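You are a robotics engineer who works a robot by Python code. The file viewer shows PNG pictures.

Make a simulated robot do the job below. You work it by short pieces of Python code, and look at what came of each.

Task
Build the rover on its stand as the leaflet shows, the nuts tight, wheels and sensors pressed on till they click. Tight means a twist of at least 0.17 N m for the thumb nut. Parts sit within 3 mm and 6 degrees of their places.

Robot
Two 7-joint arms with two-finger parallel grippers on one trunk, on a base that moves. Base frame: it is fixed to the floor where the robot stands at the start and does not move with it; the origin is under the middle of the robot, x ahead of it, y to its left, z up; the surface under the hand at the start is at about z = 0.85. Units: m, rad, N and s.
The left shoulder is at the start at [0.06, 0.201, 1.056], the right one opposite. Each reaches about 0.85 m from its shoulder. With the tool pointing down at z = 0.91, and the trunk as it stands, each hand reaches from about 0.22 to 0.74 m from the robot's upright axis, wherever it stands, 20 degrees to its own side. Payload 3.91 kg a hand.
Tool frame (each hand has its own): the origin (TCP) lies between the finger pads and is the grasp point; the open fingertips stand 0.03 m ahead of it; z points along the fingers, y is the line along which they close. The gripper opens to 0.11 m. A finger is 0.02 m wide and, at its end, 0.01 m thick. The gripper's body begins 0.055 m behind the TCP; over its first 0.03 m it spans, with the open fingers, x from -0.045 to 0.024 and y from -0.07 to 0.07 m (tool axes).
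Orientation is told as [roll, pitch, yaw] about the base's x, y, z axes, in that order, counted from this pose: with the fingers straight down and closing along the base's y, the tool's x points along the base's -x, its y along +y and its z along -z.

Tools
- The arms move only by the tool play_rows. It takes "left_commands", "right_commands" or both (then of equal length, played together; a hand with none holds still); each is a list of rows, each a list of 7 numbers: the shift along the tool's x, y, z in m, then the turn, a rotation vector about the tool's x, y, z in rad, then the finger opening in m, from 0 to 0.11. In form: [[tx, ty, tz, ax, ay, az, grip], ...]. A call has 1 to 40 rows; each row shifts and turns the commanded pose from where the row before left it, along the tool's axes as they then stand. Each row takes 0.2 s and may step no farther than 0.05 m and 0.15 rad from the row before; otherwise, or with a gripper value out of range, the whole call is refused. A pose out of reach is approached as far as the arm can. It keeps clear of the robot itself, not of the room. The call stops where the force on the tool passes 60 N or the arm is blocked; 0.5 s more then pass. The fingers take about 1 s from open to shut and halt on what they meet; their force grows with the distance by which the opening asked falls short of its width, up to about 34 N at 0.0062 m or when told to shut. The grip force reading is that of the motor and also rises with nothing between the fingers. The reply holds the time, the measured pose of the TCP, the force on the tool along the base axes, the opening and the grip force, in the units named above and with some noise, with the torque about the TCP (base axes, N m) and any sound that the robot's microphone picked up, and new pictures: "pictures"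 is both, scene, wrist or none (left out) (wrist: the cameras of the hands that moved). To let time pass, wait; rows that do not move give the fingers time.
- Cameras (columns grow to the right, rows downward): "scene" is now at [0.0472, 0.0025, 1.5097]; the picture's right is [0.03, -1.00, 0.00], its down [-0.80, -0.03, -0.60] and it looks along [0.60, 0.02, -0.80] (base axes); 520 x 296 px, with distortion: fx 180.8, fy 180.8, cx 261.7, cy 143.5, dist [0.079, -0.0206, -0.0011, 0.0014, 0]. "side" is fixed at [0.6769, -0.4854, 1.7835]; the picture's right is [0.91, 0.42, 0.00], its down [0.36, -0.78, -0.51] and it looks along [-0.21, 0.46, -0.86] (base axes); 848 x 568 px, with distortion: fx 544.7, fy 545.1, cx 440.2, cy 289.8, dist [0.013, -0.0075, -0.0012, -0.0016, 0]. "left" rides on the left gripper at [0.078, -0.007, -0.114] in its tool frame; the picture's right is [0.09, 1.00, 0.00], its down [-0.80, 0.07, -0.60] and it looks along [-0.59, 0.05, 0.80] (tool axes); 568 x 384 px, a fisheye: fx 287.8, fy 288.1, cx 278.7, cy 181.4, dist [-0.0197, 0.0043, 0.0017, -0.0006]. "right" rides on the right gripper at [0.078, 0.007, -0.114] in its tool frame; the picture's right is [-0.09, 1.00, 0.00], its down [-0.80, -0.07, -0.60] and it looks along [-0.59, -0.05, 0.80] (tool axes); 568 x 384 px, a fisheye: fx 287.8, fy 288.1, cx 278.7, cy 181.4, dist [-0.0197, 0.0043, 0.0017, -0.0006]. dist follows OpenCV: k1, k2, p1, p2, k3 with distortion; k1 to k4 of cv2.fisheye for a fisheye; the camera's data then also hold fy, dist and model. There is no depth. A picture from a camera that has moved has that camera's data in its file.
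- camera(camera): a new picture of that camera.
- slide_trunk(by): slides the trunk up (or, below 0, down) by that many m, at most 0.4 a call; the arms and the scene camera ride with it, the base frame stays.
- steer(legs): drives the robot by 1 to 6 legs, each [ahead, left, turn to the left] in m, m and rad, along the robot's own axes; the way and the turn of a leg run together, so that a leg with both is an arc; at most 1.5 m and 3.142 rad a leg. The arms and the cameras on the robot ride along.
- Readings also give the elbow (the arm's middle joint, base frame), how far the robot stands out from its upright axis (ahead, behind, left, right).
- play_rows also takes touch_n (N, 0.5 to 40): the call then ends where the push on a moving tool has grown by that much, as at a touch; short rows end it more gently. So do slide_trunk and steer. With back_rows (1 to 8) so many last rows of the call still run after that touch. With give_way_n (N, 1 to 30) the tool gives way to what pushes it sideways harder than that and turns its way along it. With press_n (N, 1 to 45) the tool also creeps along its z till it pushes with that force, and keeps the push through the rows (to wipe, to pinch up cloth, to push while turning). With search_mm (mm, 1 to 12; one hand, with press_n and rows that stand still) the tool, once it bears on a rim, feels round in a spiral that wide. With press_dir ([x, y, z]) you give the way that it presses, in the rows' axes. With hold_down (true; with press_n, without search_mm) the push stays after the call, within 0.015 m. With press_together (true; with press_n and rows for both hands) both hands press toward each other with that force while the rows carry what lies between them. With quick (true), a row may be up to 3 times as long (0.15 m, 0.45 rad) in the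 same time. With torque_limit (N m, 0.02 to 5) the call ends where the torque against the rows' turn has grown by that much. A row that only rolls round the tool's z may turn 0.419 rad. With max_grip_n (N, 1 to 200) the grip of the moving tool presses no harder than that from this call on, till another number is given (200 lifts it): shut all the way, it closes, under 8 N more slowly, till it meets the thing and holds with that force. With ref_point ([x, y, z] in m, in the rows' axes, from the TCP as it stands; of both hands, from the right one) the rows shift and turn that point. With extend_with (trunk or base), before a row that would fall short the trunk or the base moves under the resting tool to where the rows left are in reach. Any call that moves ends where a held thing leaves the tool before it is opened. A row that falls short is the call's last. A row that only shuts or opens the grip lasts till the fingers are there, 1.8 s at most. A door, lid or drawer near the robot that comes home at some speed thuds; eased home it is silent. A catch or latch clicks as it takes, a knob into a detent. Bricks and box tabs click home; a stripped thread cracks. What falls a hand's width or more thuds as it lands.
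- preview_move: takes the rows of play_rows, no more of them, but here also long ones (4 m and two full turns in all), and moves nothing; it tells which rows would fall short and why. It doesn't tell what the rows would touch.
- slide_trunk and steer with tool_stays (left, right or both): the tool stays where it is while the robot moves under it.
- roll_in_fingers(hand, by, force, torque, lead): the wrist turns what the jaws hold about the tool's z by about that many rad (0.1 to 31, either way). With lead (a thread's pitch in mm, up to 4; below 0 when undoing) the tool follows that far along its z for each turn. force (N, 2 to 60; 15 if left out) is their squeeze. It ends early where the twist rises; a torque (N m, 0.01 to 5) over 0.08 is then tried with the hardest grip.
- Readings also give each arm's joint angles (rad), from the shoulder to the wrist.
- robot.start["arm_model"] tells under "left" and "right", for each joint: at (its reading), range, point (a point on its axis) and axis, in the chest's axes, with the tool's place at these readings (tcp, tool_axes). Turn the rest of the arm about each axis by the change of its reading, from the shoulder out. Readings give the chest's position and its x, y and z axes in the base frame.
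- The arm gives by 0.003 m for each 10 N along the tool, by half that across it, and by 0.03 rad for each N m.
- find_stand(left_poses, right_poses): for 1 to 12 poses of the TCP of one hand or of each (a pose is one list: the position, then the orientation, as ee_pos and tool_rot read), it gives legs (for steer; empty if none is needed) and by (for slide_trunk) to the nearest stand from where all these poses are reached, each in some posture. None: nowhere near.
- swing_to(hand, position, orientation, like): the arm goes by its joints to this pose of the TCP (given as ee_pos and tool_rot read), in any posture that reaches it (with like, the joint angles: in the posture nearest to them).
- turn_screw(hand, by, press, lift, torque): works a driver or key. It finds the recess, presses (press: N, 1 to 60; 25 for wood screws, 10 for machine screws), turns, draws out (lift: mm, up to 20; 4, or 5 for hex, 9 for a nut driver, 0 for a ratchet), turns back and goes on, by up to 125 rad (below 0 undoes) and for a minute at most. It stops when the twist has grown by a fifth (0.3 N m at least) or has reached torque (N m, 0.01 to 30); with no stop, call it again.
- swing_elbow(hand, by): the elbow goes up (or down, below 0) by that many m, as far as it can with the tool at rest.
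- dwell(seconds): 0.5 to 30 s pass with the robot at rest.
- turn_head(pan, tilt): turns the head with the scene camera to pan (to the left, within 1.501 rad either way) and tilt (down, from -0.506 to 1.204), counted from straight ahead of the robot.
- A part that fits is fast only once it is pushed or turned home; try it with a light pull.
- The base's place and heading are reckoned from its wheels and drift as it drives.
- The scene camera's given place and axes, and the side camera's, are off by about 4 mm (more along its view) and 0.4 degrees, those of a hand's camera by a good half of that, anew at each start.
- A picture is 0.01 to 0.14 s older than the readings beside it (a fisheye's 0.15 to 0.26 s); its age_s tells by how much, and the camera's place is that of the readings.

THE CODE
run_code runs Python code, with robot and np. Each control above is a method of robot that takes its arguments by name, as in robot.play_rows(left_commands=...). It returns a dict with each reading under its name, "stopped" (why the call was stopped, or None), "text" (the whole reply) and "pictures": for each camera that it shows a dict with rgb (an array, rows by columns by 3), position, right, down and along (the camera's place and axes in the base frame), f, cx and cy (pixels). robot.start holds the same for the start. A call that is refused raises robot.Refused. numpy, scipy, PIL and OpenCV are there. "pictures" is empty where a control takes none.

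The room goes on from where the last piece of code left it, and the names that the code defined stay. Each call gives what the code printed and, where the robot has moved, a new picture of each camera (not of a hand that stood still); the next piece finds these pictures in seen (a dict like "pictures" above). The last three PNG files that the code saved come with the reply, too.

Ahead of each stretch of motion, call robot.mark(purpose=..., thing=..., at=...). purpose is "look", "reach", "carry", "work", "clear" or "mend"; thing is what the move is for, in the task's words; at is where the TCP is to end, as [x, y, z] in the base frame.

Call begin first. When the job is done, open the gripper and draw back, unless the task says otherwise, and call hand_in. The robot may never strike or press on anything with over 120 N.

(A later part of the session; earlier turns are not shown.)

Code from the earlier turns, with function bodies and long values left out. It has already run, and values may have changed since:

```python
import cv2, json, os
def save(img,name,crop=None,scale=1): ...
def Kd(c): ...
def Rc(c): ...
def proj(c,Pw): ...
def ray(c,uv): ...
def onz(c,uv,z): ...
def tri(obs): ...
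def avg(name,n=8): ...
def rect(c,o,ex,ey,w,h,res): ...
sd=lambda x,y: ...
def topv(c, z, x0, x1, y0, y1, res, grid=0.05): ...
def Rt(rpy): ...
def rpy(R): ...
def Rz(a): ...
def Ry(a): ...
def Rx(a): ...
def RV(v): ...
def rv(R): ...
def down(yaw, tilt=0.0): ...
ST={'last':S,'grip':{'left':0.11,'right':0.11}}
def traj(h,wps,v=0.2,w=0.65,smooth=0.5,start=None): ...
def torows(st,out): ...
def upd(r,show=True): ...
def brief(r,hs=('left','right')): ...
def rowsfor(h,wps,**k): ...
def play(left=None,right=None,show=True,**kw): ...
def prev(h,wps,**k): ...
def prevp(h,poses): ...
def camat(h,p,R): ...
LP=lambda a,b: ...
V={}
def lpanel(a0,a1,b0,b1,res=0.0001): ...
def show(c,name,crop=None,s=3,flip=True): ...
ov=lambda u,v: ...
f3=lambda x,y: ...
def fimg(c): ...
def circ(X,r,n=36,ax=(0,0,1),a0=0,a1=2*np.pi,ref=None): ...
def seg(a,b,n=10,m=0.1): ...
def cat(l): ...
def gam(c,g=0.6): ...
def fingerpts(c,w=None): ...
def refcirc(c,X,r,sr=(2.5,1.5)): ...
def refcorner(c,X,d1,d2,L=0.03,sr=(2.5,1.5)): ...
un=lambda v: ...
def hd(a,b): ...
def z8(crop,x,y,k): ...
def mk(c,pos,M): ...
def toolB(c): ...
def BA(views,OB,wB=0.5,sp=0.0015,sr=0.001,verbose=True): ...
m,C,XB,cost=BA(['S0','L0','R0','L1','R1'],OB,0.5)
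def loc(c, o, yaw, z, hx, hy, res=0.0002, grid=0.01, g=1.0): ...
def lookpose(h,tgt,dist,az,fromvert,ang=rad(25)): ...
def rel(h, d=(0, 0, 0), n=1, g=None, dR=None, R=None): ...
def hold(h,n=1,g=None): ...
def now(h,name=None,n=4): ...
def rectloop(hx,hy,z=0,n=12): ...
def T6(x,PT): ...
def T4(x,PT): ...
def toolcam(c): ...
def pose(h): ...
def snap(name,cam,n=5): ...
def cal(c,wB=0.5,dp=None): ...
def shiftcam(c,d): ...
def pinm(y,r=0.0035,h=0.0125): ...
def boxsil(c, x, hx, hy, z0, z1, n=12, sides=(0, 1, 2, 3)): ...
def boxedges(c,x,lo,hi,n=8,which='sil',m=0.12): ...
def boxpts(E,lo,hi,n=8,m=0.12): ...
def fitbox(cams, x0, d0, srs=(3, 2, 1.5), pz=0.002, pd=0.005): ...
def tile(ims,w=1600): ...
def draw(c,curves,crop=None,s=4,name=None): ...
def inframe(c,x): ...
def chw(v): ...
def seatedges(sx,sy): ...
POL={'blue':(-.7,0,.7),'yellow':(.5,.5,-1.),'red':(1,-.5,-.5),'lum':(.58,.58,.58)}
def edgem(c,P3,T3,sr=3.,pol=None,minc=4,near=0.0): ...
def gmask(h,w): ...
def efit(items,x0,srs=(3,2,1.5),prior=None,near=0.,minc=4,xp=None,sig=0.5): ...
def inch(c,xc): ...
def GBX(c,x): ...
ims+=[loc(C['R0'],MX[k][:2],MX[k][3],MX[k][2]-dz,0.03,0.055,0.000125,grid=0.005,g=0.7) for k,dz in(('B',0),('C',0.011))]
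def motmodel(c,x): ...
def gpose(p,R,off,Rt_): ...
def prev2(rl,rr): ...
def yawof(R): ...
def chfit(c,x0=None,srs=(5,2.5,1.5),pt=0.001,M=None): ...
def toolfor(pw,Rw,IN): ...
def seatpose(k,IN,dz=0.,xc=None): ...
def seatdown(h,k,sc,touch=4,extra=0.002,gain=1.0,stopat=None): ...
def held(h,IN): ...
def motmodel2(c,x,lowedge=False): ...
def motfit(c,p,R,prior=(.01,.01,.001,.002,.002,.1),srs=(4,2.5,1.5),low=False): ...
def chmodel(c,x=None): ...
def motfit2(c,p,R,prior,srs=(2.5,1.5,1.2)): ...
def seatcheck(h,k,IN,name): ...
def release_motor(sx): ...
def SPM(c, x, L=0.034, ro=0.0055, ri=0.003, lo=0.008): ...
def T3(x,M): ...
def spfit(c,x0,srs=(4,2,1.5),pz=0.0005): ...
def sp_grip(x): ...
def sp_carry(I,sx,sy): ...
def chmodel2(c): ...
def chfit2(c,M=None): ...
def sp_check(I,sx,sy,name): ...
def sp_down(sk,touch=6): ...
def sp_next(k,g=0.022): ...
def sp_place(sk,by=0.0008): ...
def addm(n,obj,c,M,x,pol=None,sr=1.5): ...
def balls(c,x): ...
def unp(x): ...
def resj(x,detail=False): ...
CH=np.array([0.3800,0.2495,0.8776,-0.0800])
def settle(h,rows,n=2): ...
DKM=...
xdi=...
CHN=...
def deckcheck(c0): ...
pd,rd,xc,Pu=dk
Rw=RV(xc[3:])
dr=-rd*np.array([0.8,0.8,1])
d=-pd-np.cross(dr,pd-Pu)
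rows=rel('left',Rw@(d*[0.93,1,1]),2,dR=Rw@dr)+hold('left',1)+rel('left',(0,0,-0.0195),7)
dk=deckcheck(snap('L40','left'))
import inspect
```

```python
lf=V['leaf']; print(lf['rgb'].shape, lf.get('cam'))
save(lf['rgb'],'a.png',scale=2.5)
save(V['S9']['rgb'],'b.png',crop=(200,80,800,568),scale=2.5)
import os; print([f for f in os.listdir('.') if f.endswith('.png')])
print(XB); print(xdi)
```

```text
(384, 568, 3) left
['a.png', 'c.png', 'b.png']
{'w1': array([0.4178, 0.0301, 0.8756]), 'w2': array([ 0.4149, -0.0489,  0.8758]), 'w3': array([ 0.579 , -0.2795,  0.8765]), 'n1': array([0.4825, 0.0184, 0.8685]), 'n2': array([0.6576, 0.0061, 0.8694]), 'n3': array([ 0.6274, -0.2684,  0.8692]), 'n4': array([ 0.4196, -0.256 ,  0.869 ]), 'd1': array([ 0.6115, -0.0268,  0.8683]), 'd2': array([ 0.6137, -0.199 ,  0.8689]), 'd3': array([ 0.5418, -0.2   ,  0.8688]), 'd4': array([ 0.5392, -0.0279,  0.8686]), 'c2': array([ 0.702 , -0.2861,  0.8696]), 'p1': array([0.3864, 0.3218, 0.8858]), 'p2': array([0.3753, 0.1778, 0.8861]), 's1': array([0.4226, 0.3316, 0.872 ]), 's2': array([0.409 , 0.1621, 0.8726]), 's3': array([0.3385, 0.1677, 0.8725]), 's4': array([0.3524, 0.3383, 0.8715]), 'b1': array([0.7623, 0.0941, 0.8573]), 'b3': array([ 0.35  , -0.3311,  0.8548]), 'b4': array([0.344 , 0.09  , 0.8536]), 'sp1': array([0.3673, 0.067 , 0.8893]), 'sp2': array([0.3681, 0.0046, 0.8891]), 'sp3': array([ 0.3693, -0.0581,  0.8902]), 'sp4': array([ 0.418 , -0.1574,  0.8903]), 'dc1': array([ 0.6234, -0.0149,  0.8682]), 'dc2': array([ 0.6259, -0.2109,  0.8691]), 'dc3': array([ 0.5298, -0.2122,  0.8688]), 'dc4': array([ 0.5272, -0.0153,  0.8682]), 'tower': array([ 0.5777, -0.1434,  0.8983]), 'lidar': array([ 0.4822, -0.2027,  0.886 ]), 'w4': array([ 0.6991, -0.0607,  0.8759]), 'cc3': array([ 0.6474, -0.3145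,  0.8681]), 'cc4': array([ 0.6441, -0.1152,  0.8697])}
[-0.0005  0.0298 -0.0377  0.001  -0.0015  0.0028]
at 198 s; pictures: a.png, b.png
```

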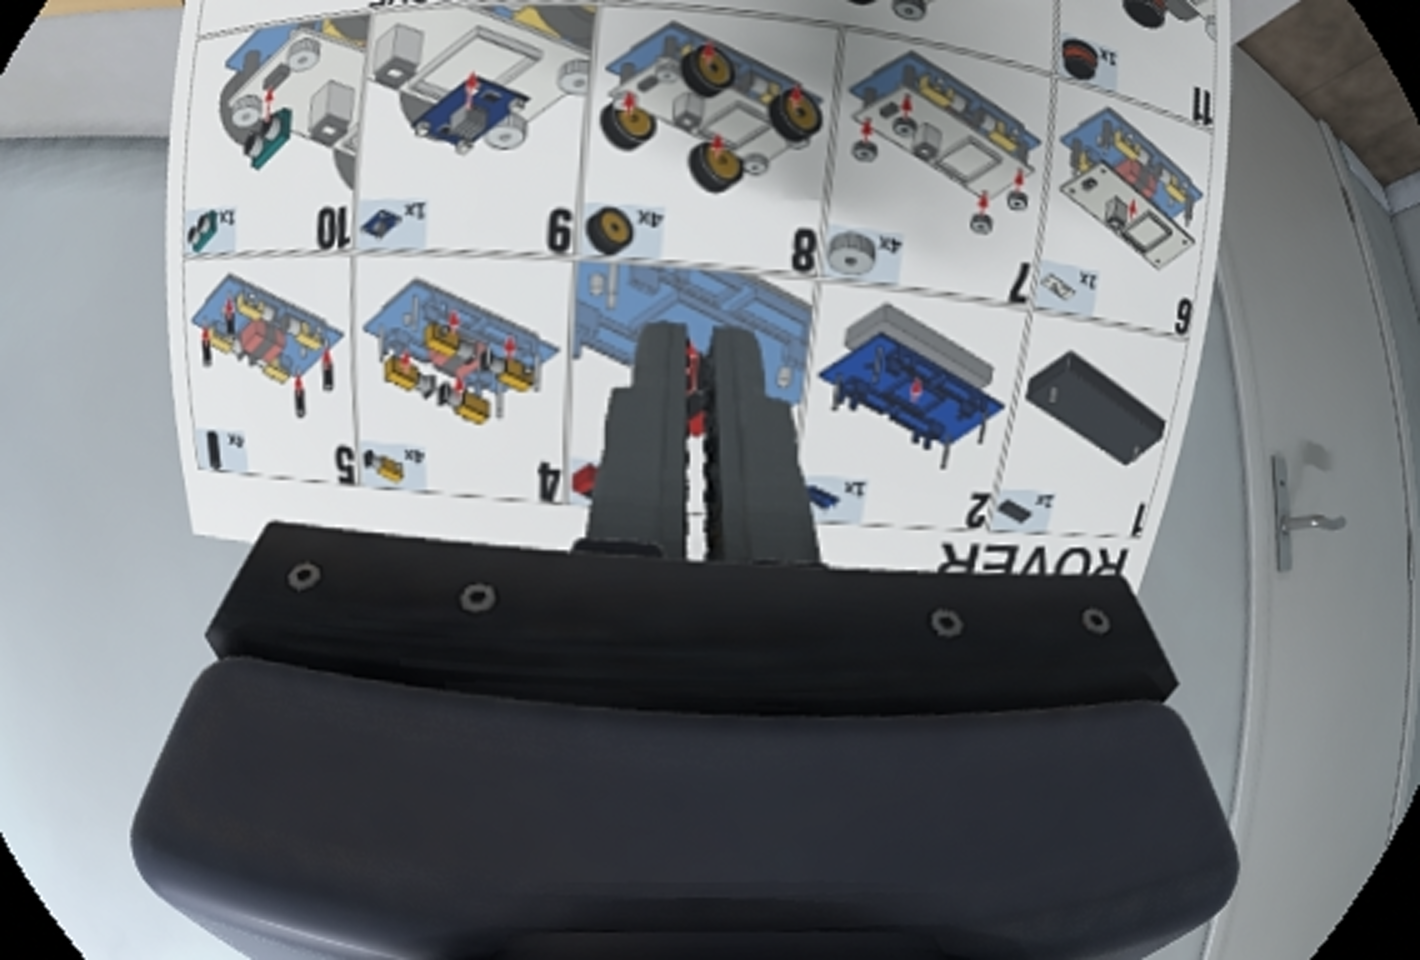

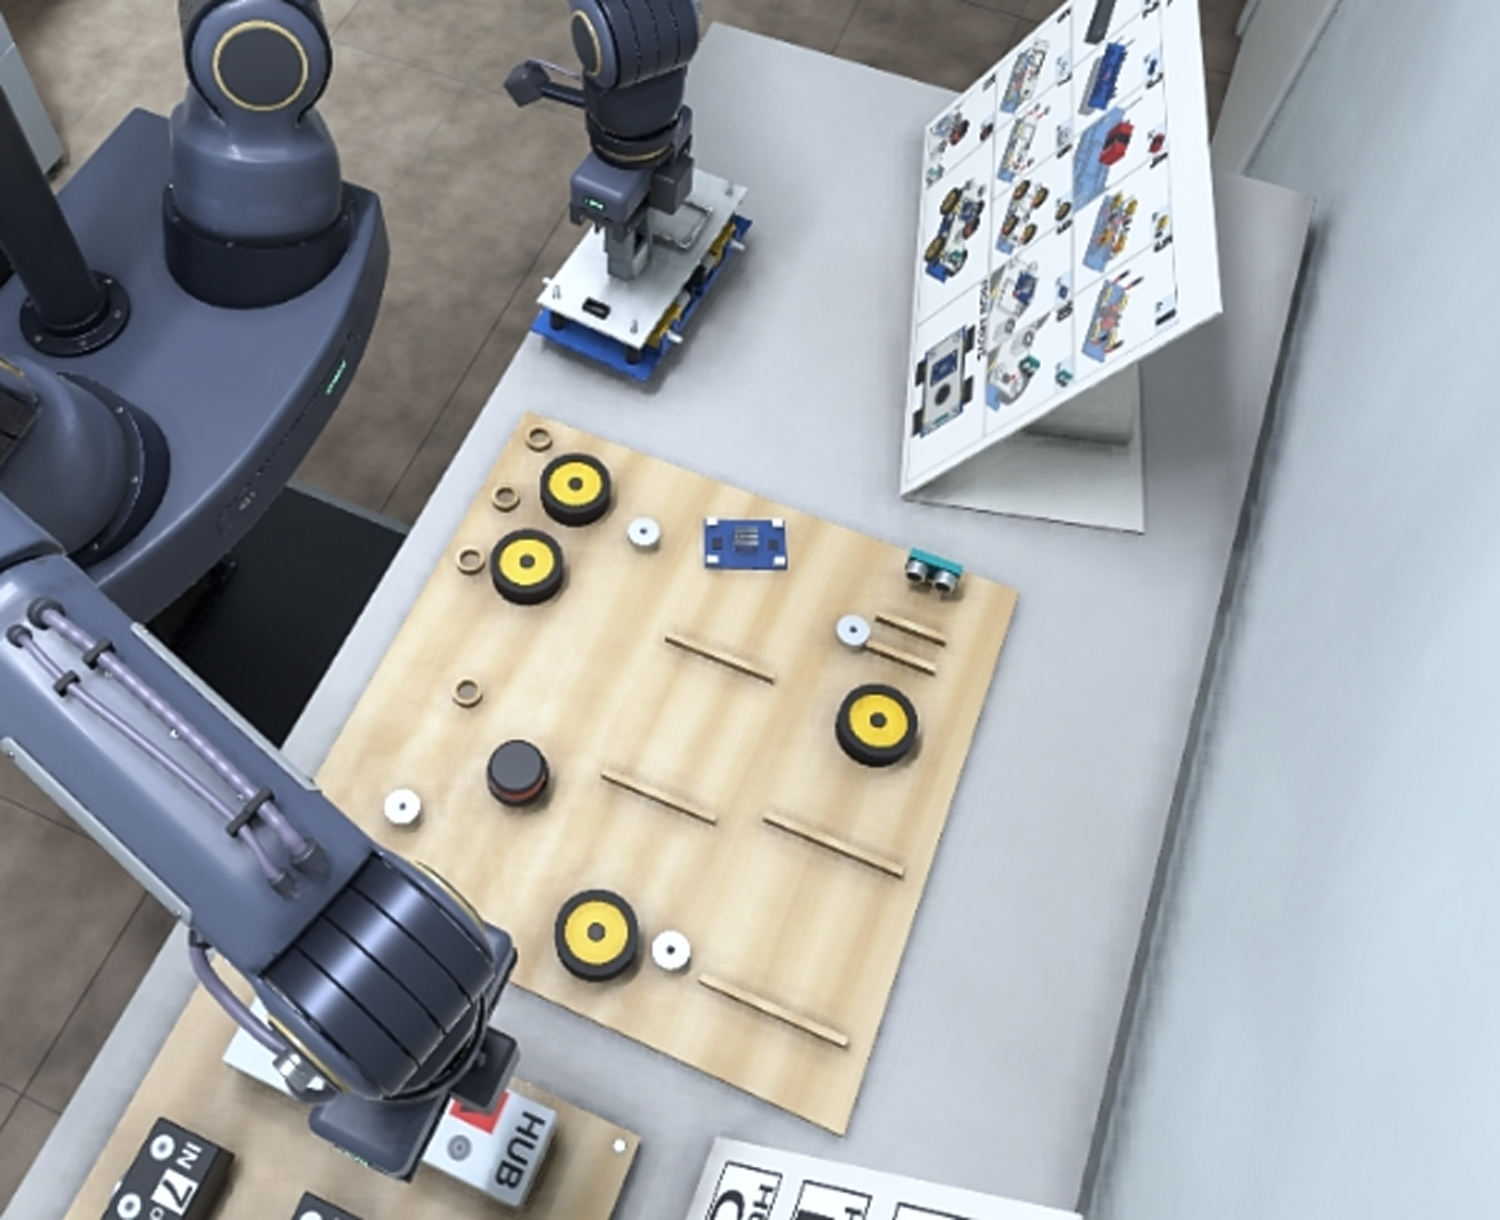

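```python
c0=V['L41']; tl=toolcam(c0)
xi,e,n=efit([(tl,lambda x:T6(x,DKM))],xdi,srs=(2,1.5),prior=[.005,.005,.003,.003,.003,.01]); print(xi,e,n)
def tocam(c,x):
    # camera expressed in frame x
    R=RV(x[3:6]); return mk(c,R.T@(c['position']-x[:3]),R.T@Rc(c))
dk=tocam(tl,xi); V['dk41']=dk
print(dk['position'])
a=draw(gam(dk,0.6),[],(165,105,215,165),16)
b=draw(gam(dk,1.8),[],(325,80,445,210),7)
save(tile([a,b],2000),'a.png')
save(loc(dk,(0,0),0,0,0.06,0.11,res=0.00015,g=1.5),'b.png')
```

```text
[-0.0004  0.0298 -0.0377  0.001  -0.0006  0.0028] 0.28 119
[-0.0798 -0.0372  0.1501]
at 198 s; pictures: a.png, b.png
```

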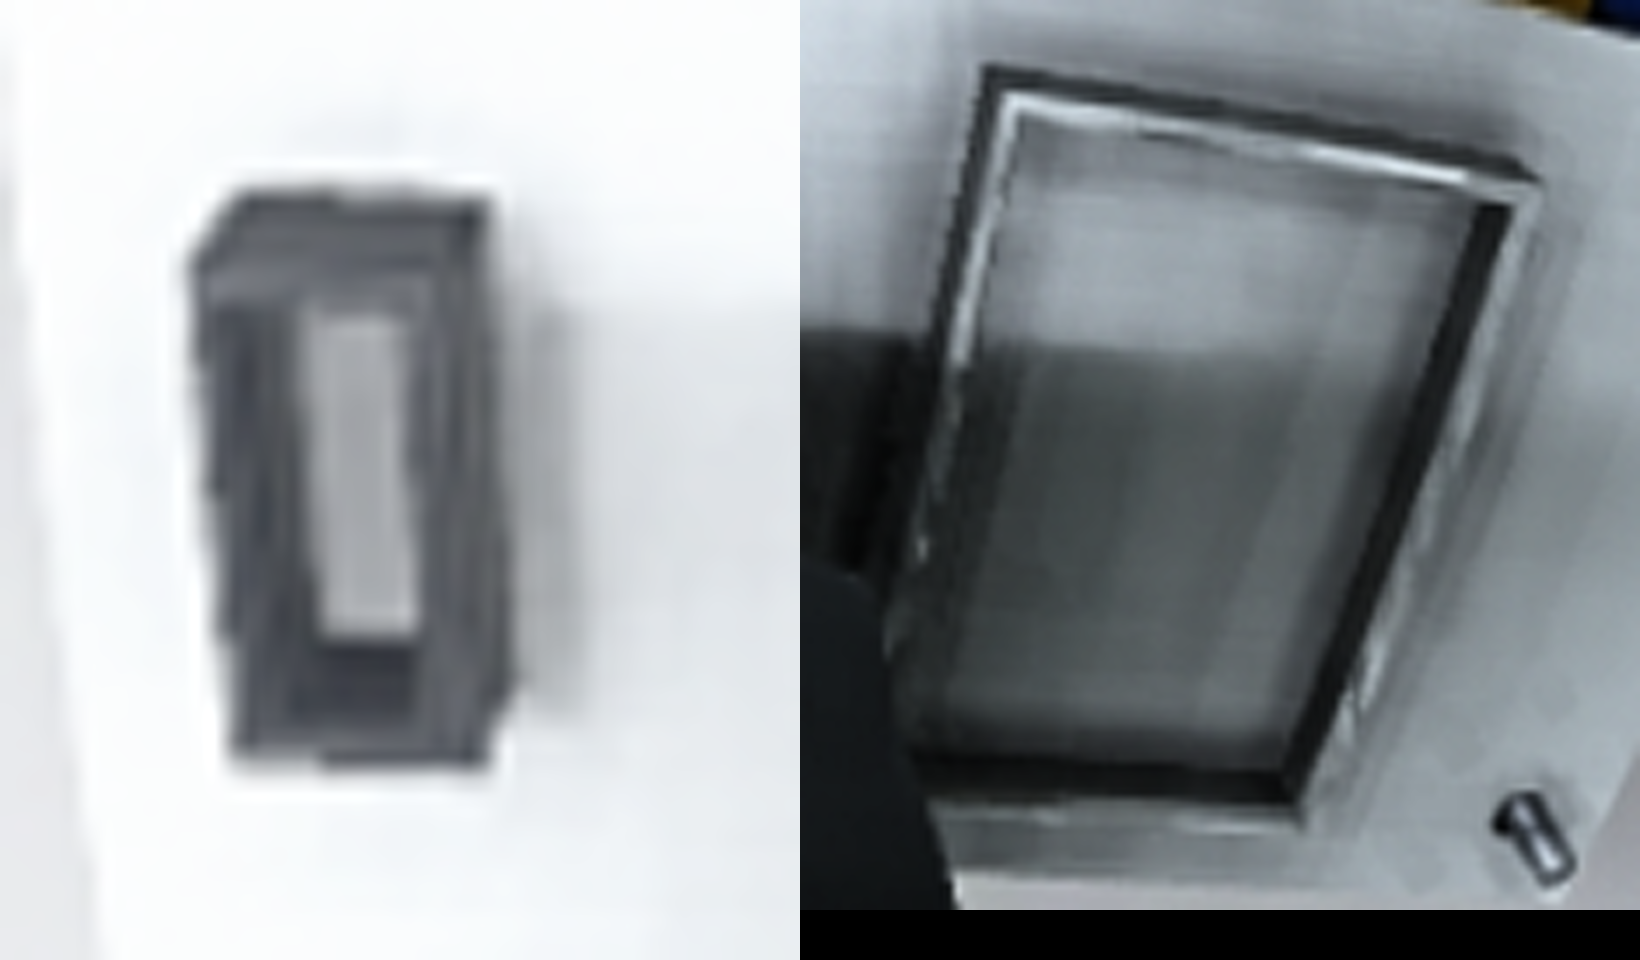

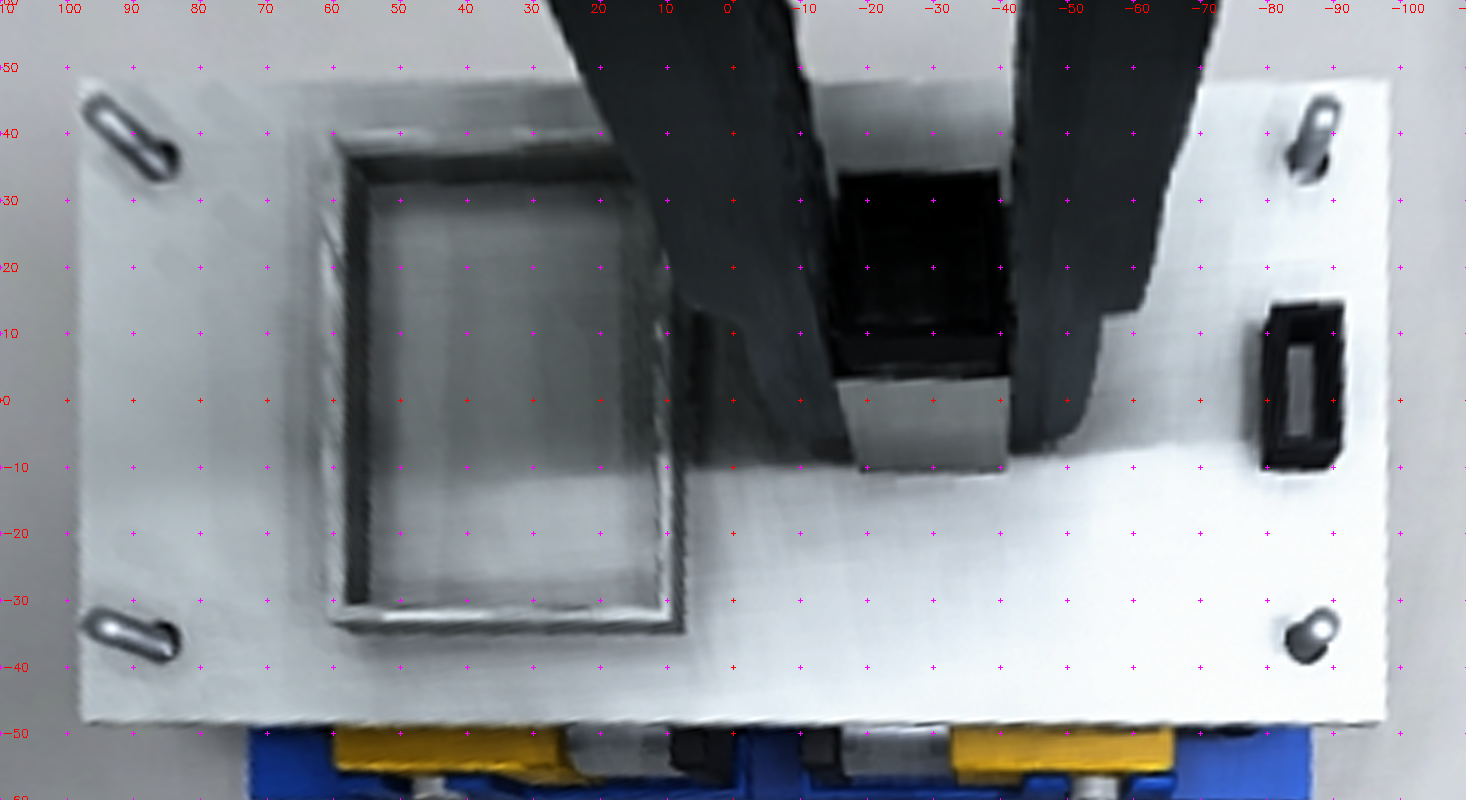

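```python
p,R=pose('left')
n1=np.array([0.4825,0.0200,0.8688])
robot.mark(purpose='clear',thing='deck',at=[float(p[0]),float(p[1]),float(p[2]+0.045)])
r=play(left=hold('left',2,0.040))
robot.mark(purpose='reach',thing='thumb nut',at=[0.4825,0.020,0.892])
hv=n1+[0,0,0.030+0.022]
wps=[dict(p=p+[0,0,0.05],R=R,g=0.040,v=0.12),dict(p=[0.44,0.10,1.0],R=down(-0.08),g=0.042),dict(p=hv+[0,0,0.02],R=down(-0.08)),dict(p=hv,v=0.1)]
rows=settle('left',rowsfor('left',wps))
r=play(left=rows)
c=snap('L42','left'); show(c,'a.png',s=2.5)
show(c,'b.png',crop=(230,90,330,190),s=10)
```

```text
t 199.2 stopped: None
  l p [0.3788, 0.2188, 0.9532] rot [0.001, 0.004, -0.082] F [-0.4, 0.7, 0.4] M [0.02, 0.03, -0.01] w 0.0403 gf 0.1
  > left_mean force: [0.31, 0.18, -0.41]
  > right_mean force: [0.0, 0.11, -0.11]
  > left joints allow a turn about the tool's z of: [4.014, -2.618]
t 202.0 stopped: None
  l p [0.4812, 0.019, 0.9202] rot [-0.001, -0.001, -0.082] F [0.7, -0.4, 0.1] M [-0.02, 0.03, -0.01] w 0.0422 gf 0.0
  > left_mean force: [-0.32, 0.34, 0.07]
  > right_mean force: [-0.19, -0.33, 0.0]
  > left joints allow a turn about the tool's z of: [4.014, -3.316]
at 202 s; pictures: scene, left, side, a.png, b.png
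```

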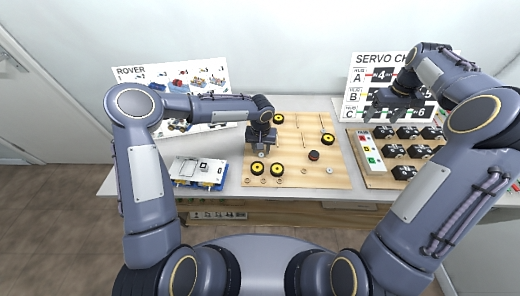

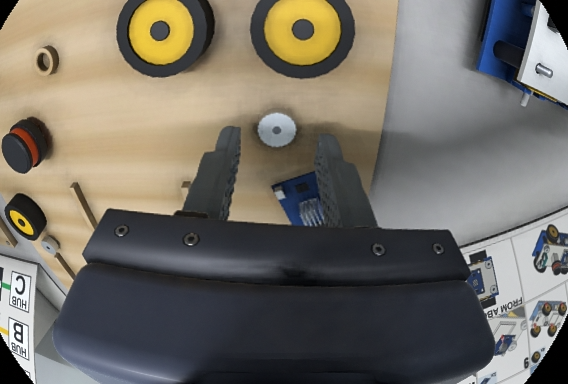

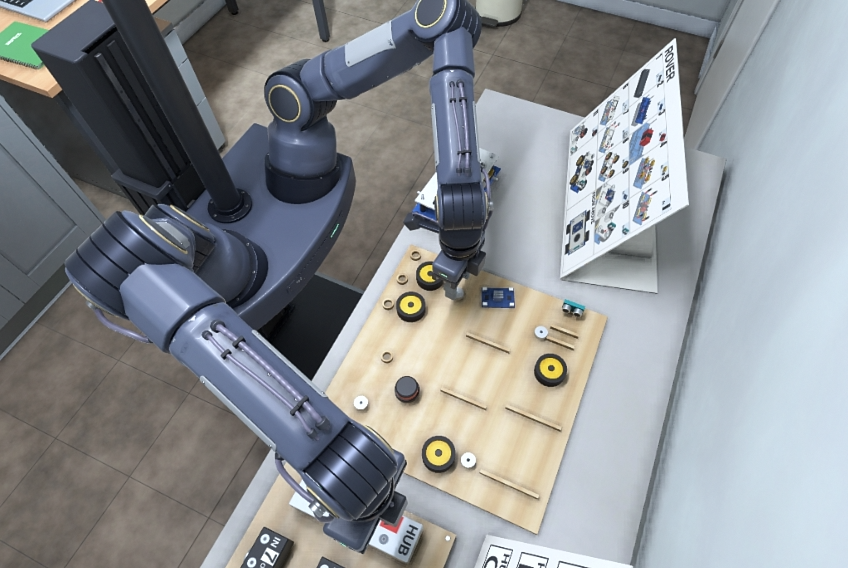

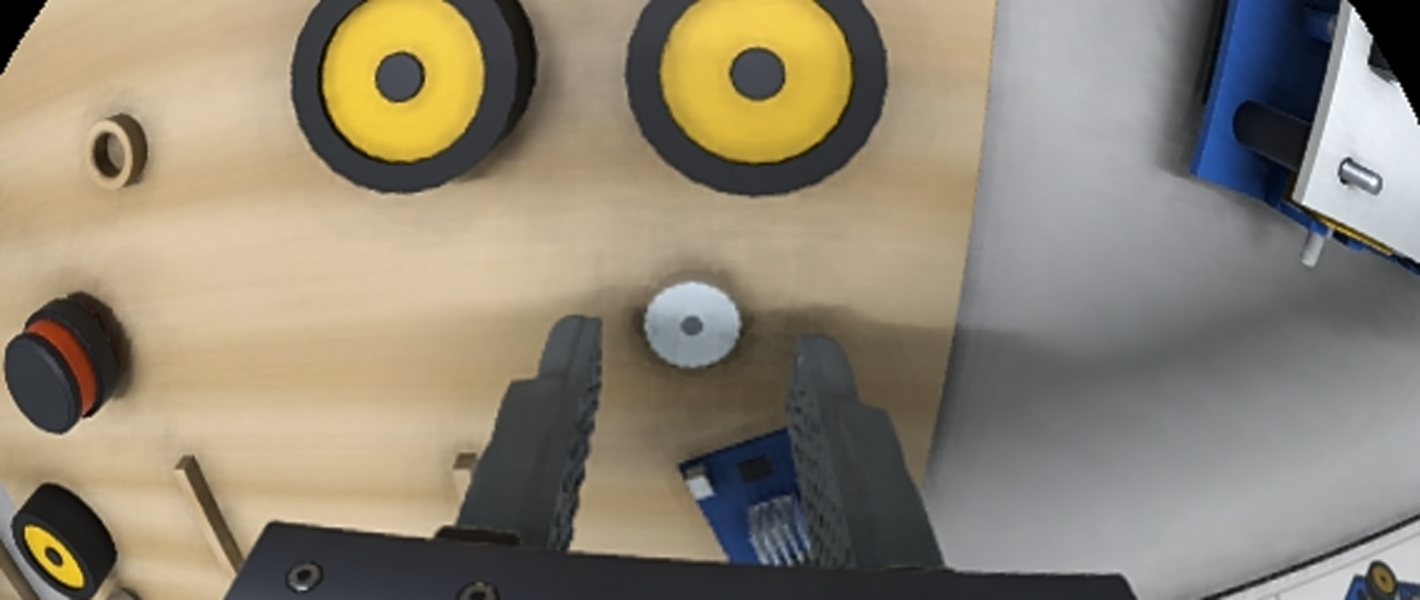

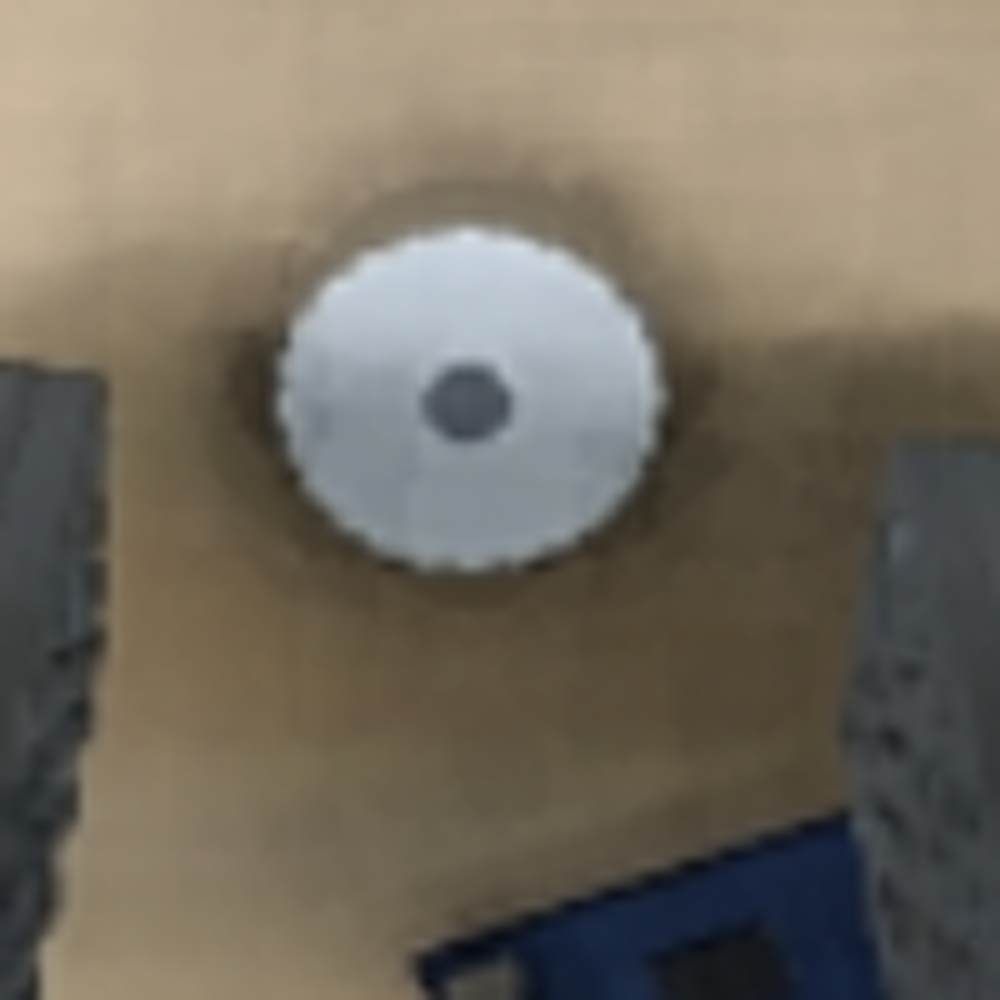

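```python
c=cal(V['L42'])
POL['nut']=[-1,0,1]
print(POL)
def nutfit(cs,x0,r=0.0125,pz=0.001,hole=True):
    it=[]
    for c in cs:
        it.append((c,lambda x:circ(x[:3],x[3],36)))
        if hole: it.append((c,lambda x:circ(x[:3],x[4],12)))
    return efit(it,[*x0,r,0.0026],srs=(3,2,1.5),prior=[.01,.01,pz,.002,.001])
X=onz(c,np.array([[276.6,129.7]]),0.8688)[0]; print(X)
print(nutfit([c],X,pz=1e-5))
# other views
good=[]
ims=[]
for k,v in V.items():
    if not isinstance(v,dict) or v.get('cam') not in('left','right') or k.startswith('dk') or 'tp' not in v: continue
    cc=cal(v); d=X-cc['position']; 
    if d@cc['along']<0.05: continue
    u,w=proj(cc,X[None])[0]
    if 20<u<548 and 20<w<364 and np.linalg.norm(d)<0.36 and not gmask(v['cam'],v.get('w',0.11))[int(w),int(u)]:
        ang=np.degrees(np.arccos(-d[2]/np.linalg.norm(d))); good.append(k)
        print(k,round(np.linalg.norm(d),3),round(ang))
        im=draw(cc,[circ(X,0.0125,12),circ([X[0],X[1],0.8555],0.0125,12)],(int(u)-24,int(w)-24,int(u)+24,int(w)+24),6); cv2.putText(im,k,(3,14),0,0.5,(255,0,0),1); ims.append(im)
save(tile(ims,1750),'a.png')
```

```text
{'blue': (-0.7, 0, 0.7), 'yellow': (0.5, 0.5, -1.0), 'red': (1, -0.5, -0.5), 'lum': (0.58, 0.58, 0.58), 'nut': [-1, 0, 1]}
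0.4822761351884678
Traceback (most recent call last):
  File "code75", line 11, in <module>
    print(nutfit([c],X,pz=1e-5))
          ~~~~~~^^^^^^^^^^^^^^^
  File "code75", line 9, in nutfit
    return efit(it,[*x0,r,0.0026],srs=(3,2,1.5),prior=[.01,.01,pz,.002,.001])
                   ^^^^^^^^^^^^^^
TypeError: Value after * must be an iterable, not numpy.float64
at 202 s; pictures: none, as the robot has not moved
```

```python
X=onz(c,(276.6,129.7),0.8688); print(X)
print(nutfit([c],X,pz=1e-5))
good=[]
ims=[]
for k,v in V.items():
    if not isinstance(v,dict) or v.get('cam') not in('left','right') or k.startswith('dk') or 'tp' not in v: continue
    cc=cal(v); d=X-cc['position']; 
    if d@cc['along']<0.05: continue
    u,w=proj(cc,X[None])[0]
    if 25<u<543 and 25<w<359 and np.linalg.norm(d)<0.36 and not gmask(v['cam'],v.get('w',0.11))[int(w),int(u)]:
        ang=np.degrees(np.arccos(-d[2]/np.linalg.norm(d))); good.append(k)
        print(k,round(np.linalg.norm(d),3),round(ang))
        im=draw(cc,[circ(X,0.0125,12),circ([X[0],X[1],0.8555],0.0125,12)],(int(u)-24,int(w)-24,int(u)+24,int(w)+24),6); cv2.putText(im,k,(3,14),0,0.5,(255,0,0),1); ims.append(im)
save(tile(ims,1750),'a.png')
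```

```text
[0.4823 0.0183 0.8688]
(array([0.4824, 0.0182, 0.8688, 0.0121, 0.0027]), 0.08, 48)
R7 0.317 57
R8 0.303 61
L7 0.17 6
L8 0.139 8
R13 0.293 50
R14 0.293 50
L26 0.245 45
Lsp_sp2 0.218 38
Lsp_sp3 0.209 33
L34 0.354 50
L36 0.251 43
L37 0.251 43
L38 0.227 49
L39 0.347 52
L42 0.183 27
at 202 s; pictures: a.png
```

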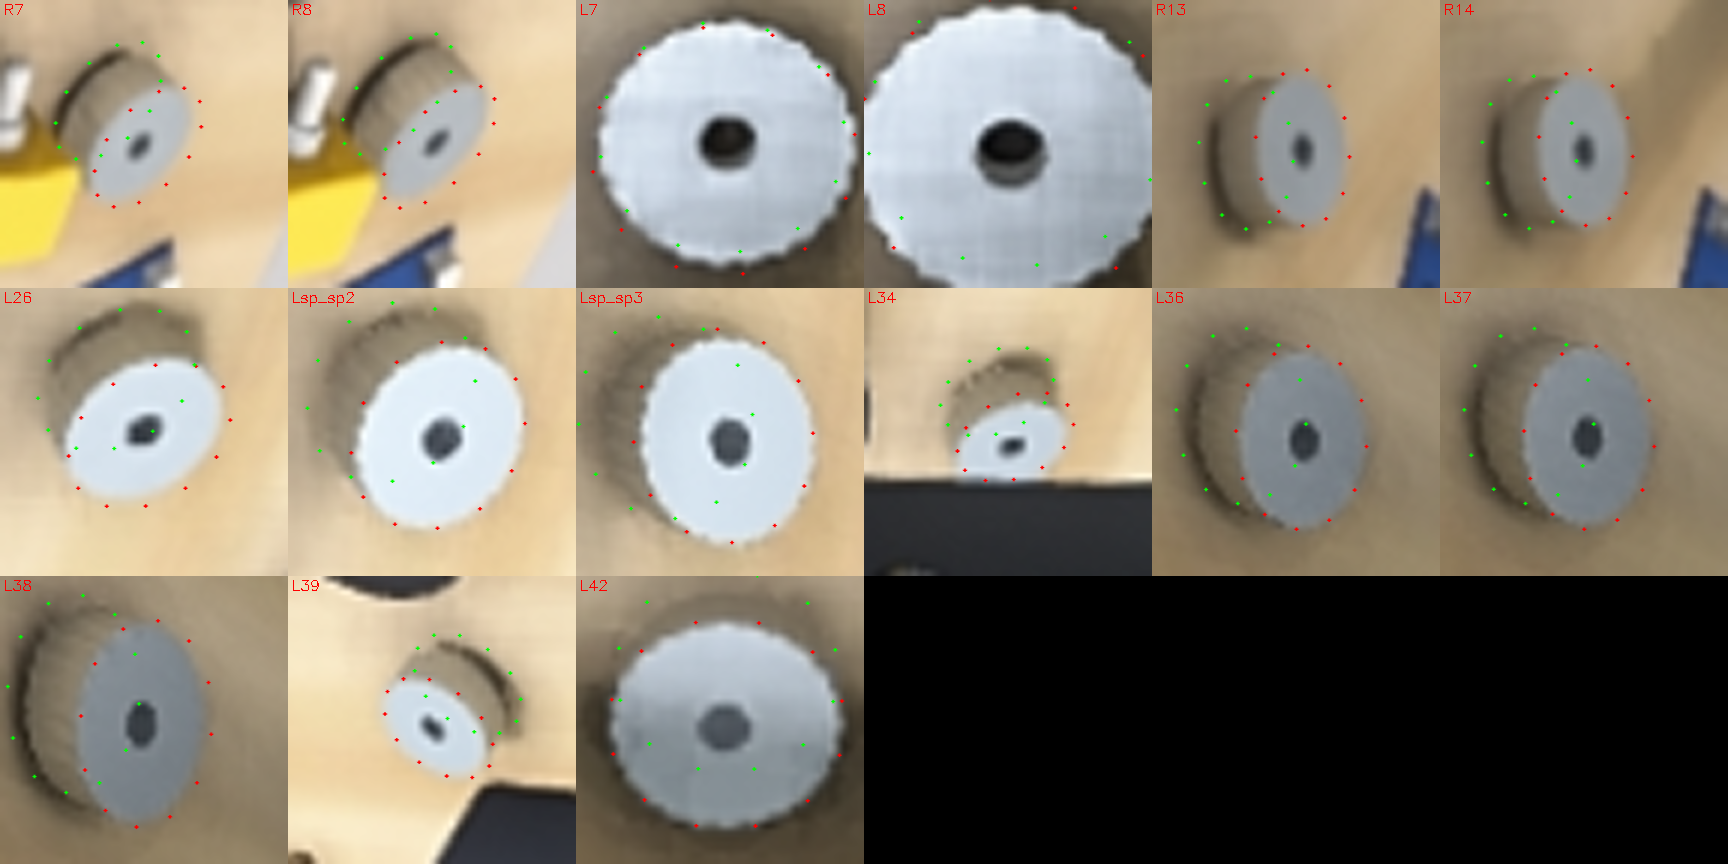

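```python
x,e,n=nutfit([c],X,r=0.0121,pz=1e-5)
d=x[:3]+[0,0,0.030-0.0068]-c['P']; print(d)
robot.mark(purpose='reach',thing='thumb nut',at=[float(v) for v in c['P']+d])
rows=rel('left',d*[0.92,0.92,1],3,g=0.036)+hold('left',1,0.036)+hold('left',1,0.0)
r=play(left=rows,max_grip_n=200)
c=snap('L43','left'); tl=toolcam(c)
xn,e,n=nutfit([tl],[0,0,-0.0232],r=0.0121,pz=1e-5); print(xn,e,n)
draw(tl,[circ(xn[:3],xn[3]),circ(xn[:3],xn[4],12)],(220,100,340,200),8,'a.png')
print(cal(c)['P'])
```

```text
[ 0.0016 -0.0011 -0.0285]
t 203.7 stopped: None
  l p [0.4834, 0.0183, 0.8919] rot [0.0, 0.001, -0.084] F [-0.4, 1.1, 0.3] M [0.01, 0.01, 0.01] w 0.0228 gf 34.3
  > left_mean force: [0.2, -0.07, -0.05]
  > right_mean force: [0.06, 0.08, -0.22]
  > left joints allow a turn about the tool's z of: [4.014, -3.316]
[-0.0017 -0.0001 -0.0232  0.0121  0.0028] 0.12 34
[0.4839 0.0183 0.8918]
at 204 s; pictures: scene, left, side, a.png
```

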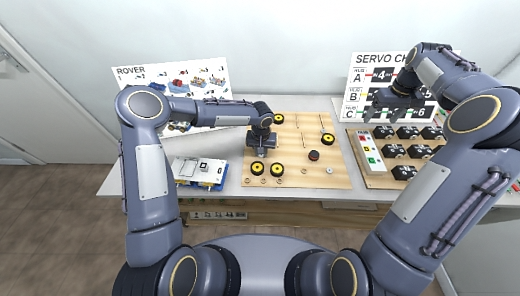

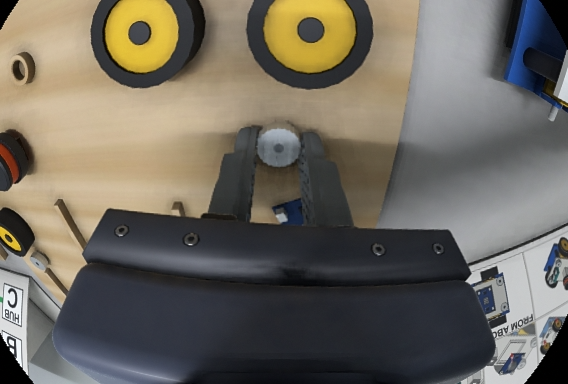

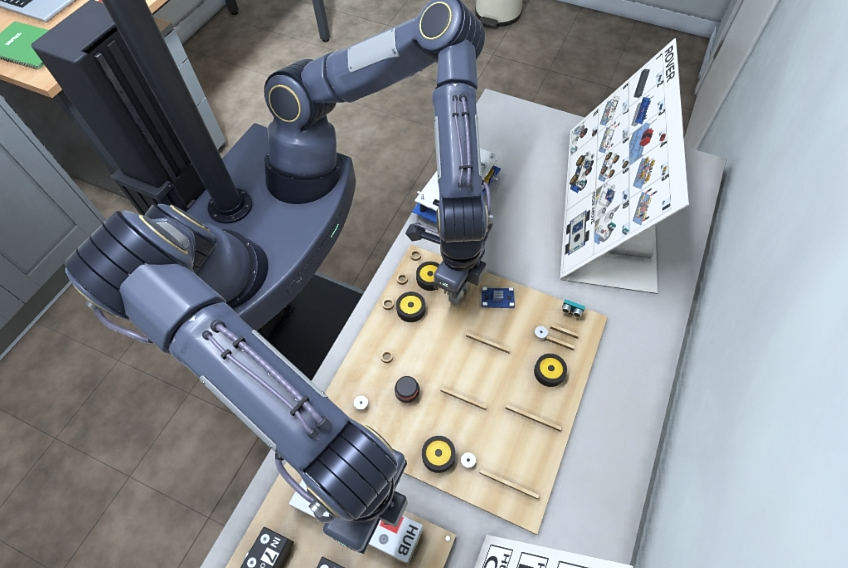

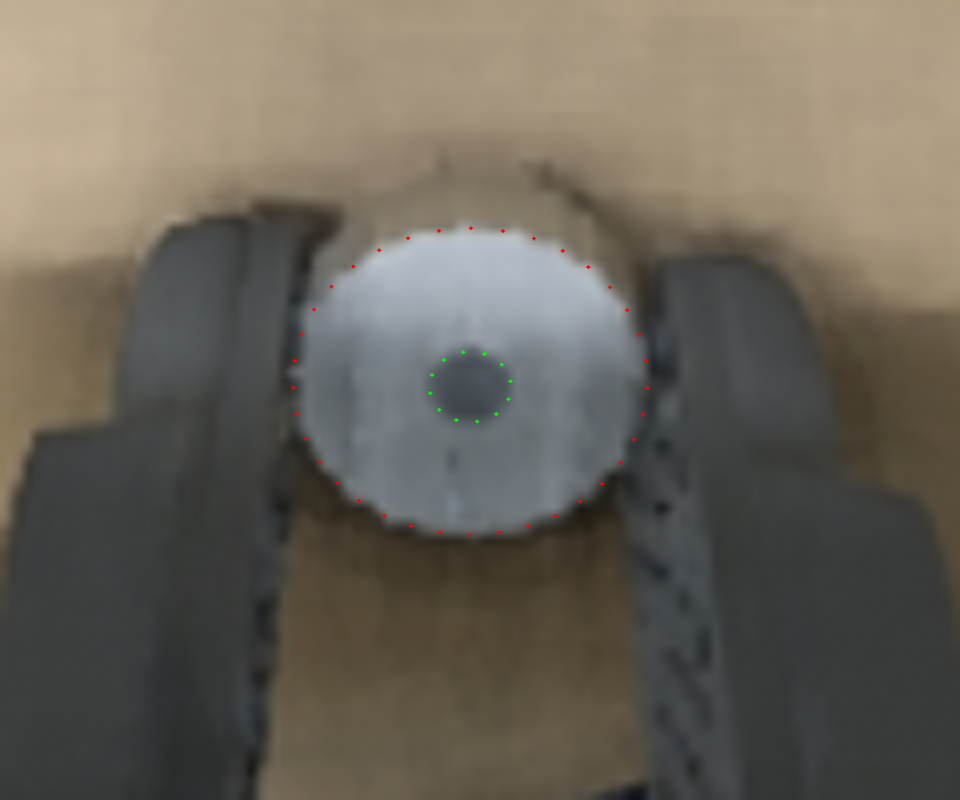

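```python
p,R=pose('left'); Rn=down(CH[3])
st=chw([-0.036,0.086,0.049]); nb=np.array([xn[0],xn[1],xn[2]-0.0133])
hv=st+[0,0,0.007]-Rz(CH[3])@nb; print(hv)
robot.mark(purpose='carry',thing='thumb nut',at=[float(hv[0]),float(hv[1]),float(hv[2]-0.009)])
wps=[dict(p=p+[0,0,0.04],R=R,v=0.15),dict(p=[0.455,0.08,0.995],R=Rn),dict(p=hv+[0.01,-0.03,0.028]),dict(p=hv+[0,0,0.012],v=0.12),dict(p=hv,v=0.05)]
r=play(left=settle('left',rowsfor('left',wps)))
c0=snap('L44','left'); show(c0,'a.png',s=2.5)
print(DKM[0].shape)
```

```text
[0.3527 0.338  0.9701]
t 207.2 stopped: None
  l p [0.3519, 0.3389, 0.9686] rot [-0.005, -0.003, -0.08] F [-0.9, -0.2, -0.4] M [0.02, -0.01, -0.02] w 0.0228 gf 34.0
  > left_mean force: [-0.21, 0.31, -0.42]
  > right_mean force: [-0.24, 0.15, 0.22]
  > left joints allow a turn about the tool's z of: [3.491, -2.967]
(140, 3)
at 207 s; pictures: scene, left, side, a.png
```

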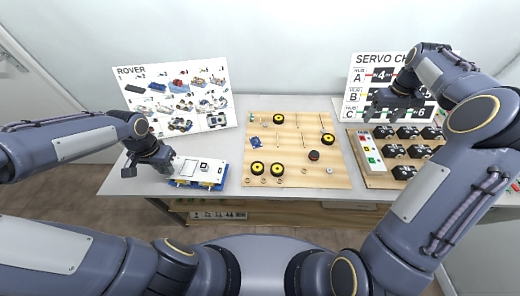

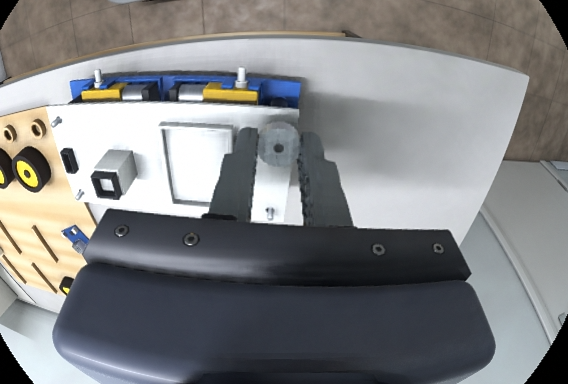

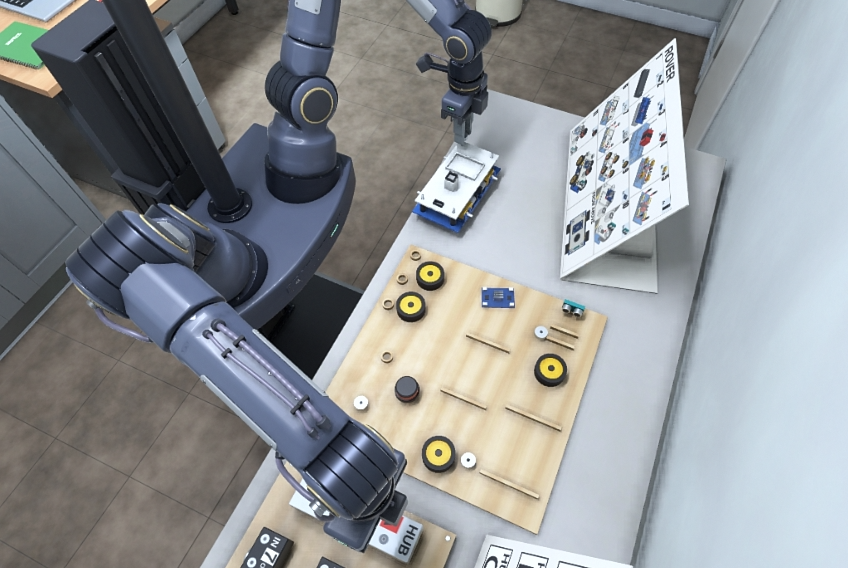

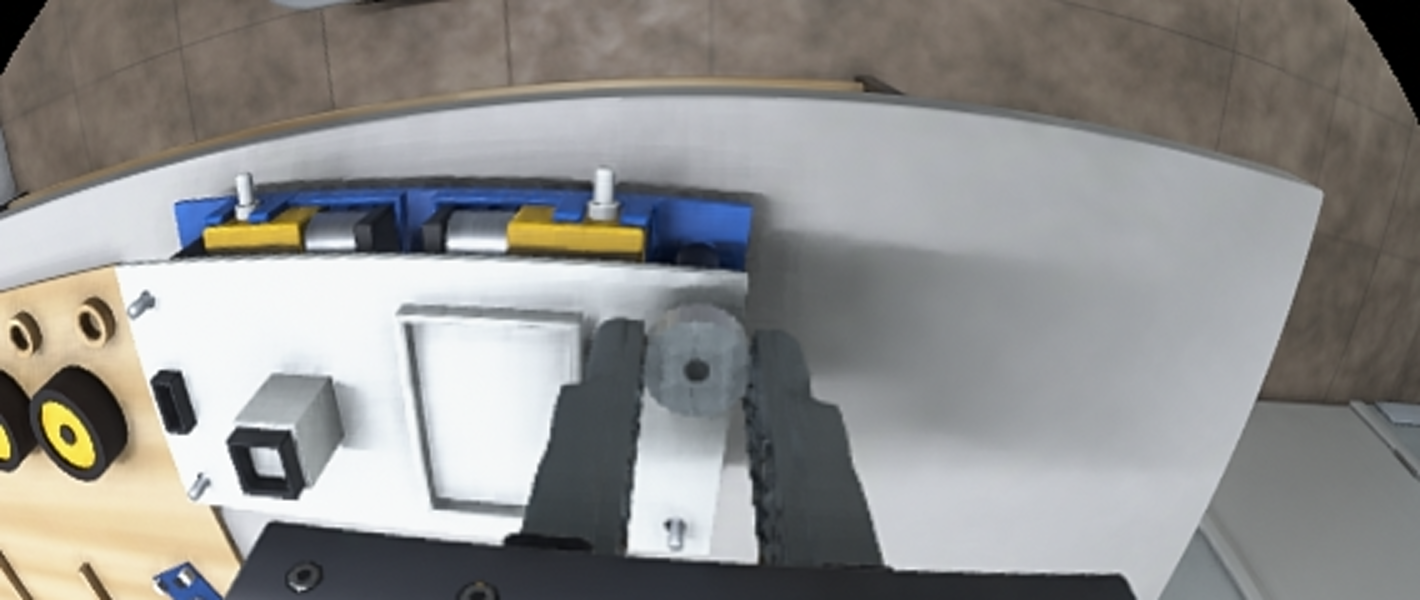

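```python
def vismask(c,PT,x,boxes):
    # drop model points hidden by given image discs
    uv=proj(c,T6(x,PT)[0]); ok=np.ones(len(uv),bool)
    for (u,v,r_) in boxes: ok&=np.hypot(uv[:,0]-u,uv[:,1]-v)>r_
    return PT[0][ok],PT[1][ok]
DE=cat([seg([-0.048,-0.098,0],[-0.048,0.098,0],40,0.02),seg([0.048,-0.098,0],[0.048,0.098,0],40,0.02),seg([-0.048,0.098,0],[0.048,0.098,0],30,0.03),seg([-0.048,-0.098,0],[0.048,-0.098,0],30,0.03)])
def studsides(c,x,which):
    l=[]; cl=RV(x[3:]).T@(c['position']-x[:3])
    for a_,b_ in which:
        p=np.array([a_*0.036,b_*0.086,0]); d=cl-p; t=un(np.array([-d[1],d[0],0]))
        for s_ in(-1,1): l.append(seg(p+s_*t*0.0025+[0,0,0.002],p+s_*t*0.0025+[0,0,0.008],3,0))
    return cat(l)
def deckfit(c0,hide=[(278,143,27)],x0=None,name='a.png',zp=0.0015):
    c=cal(c0); x=np.array([CH[0],CH[1],CH[2]+0.038,0,0,CH[3]]) if x0 is None else x0
    M=vismask(c,DE,x,hide)
    x,e,n=efit([(c,lambda x:T6(x,M))],x,srs=(4,2,1.5),prior=[.01,.01,zp,.002,.002,.005]); print('deck',x,e,n)
    Ms=studsides(c,x,[(a_,b_) for a_ in(-1,1) for b_ in(-1,1)])
    if name: draw(c,[T6(x,M),T6(x,Ms)],None,None,name)
    return c,x
c,xd=deckfit(c0)
xc,e,n,M=chfit2(c,CHN); print('chassis',xc,e,n)
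tl=toolcam(c0); xn,e,n=nutfit([tl],xn[:3],r=0.0121,pz=1e-5); print(xn,e,n)
nb=xn[:3]+[0,0,-0.0133]
for x_,dz in((xd,0.0105),(xc,0.0485)):
    Pu,Ru=inch(c,x_); print(Pu+Ru@nb-[-0.036,0.086,dz],rv(Ru))
ims=[draw(gam(c,1.5),[T6(xd,studsides(c,xd,[s_]))],(u-12,v-12,u+12,v+12),16) for s_ in [(-1,-1),(1,-1),(1,1)] for u,v in np.round(proj(c,T6(xd,(np.array([[s_[0]*0.036,s_[1]*0.086,0.005]]),np.zeros((1,3))))[0])).astype(int)]
save(np.hstack(ims),'b.png')
draw(c,[M],(50,50,330,130),5,'c.png');
```

```text
deck [ 0.38    0.2504  0.9138 -0.0006 -0.0006 -0.078 ] 0.32 89
chassis [ 0.3808  0.2513  0.8757  0.0001 -0.     -0.0795] 0.11 71
[-0.0018 -0.0001 -0.0232  0.012   0.0027] 0.11 31
[-0.0009  0.0002  0.0077] [-0.0038 -0.0026 -0.0011]
[-0.0018 -0.0008  0.0078] [-0.0044 -0.0031  0.0004]
at 207 s; pictures: a.png, b.png, c.png
```

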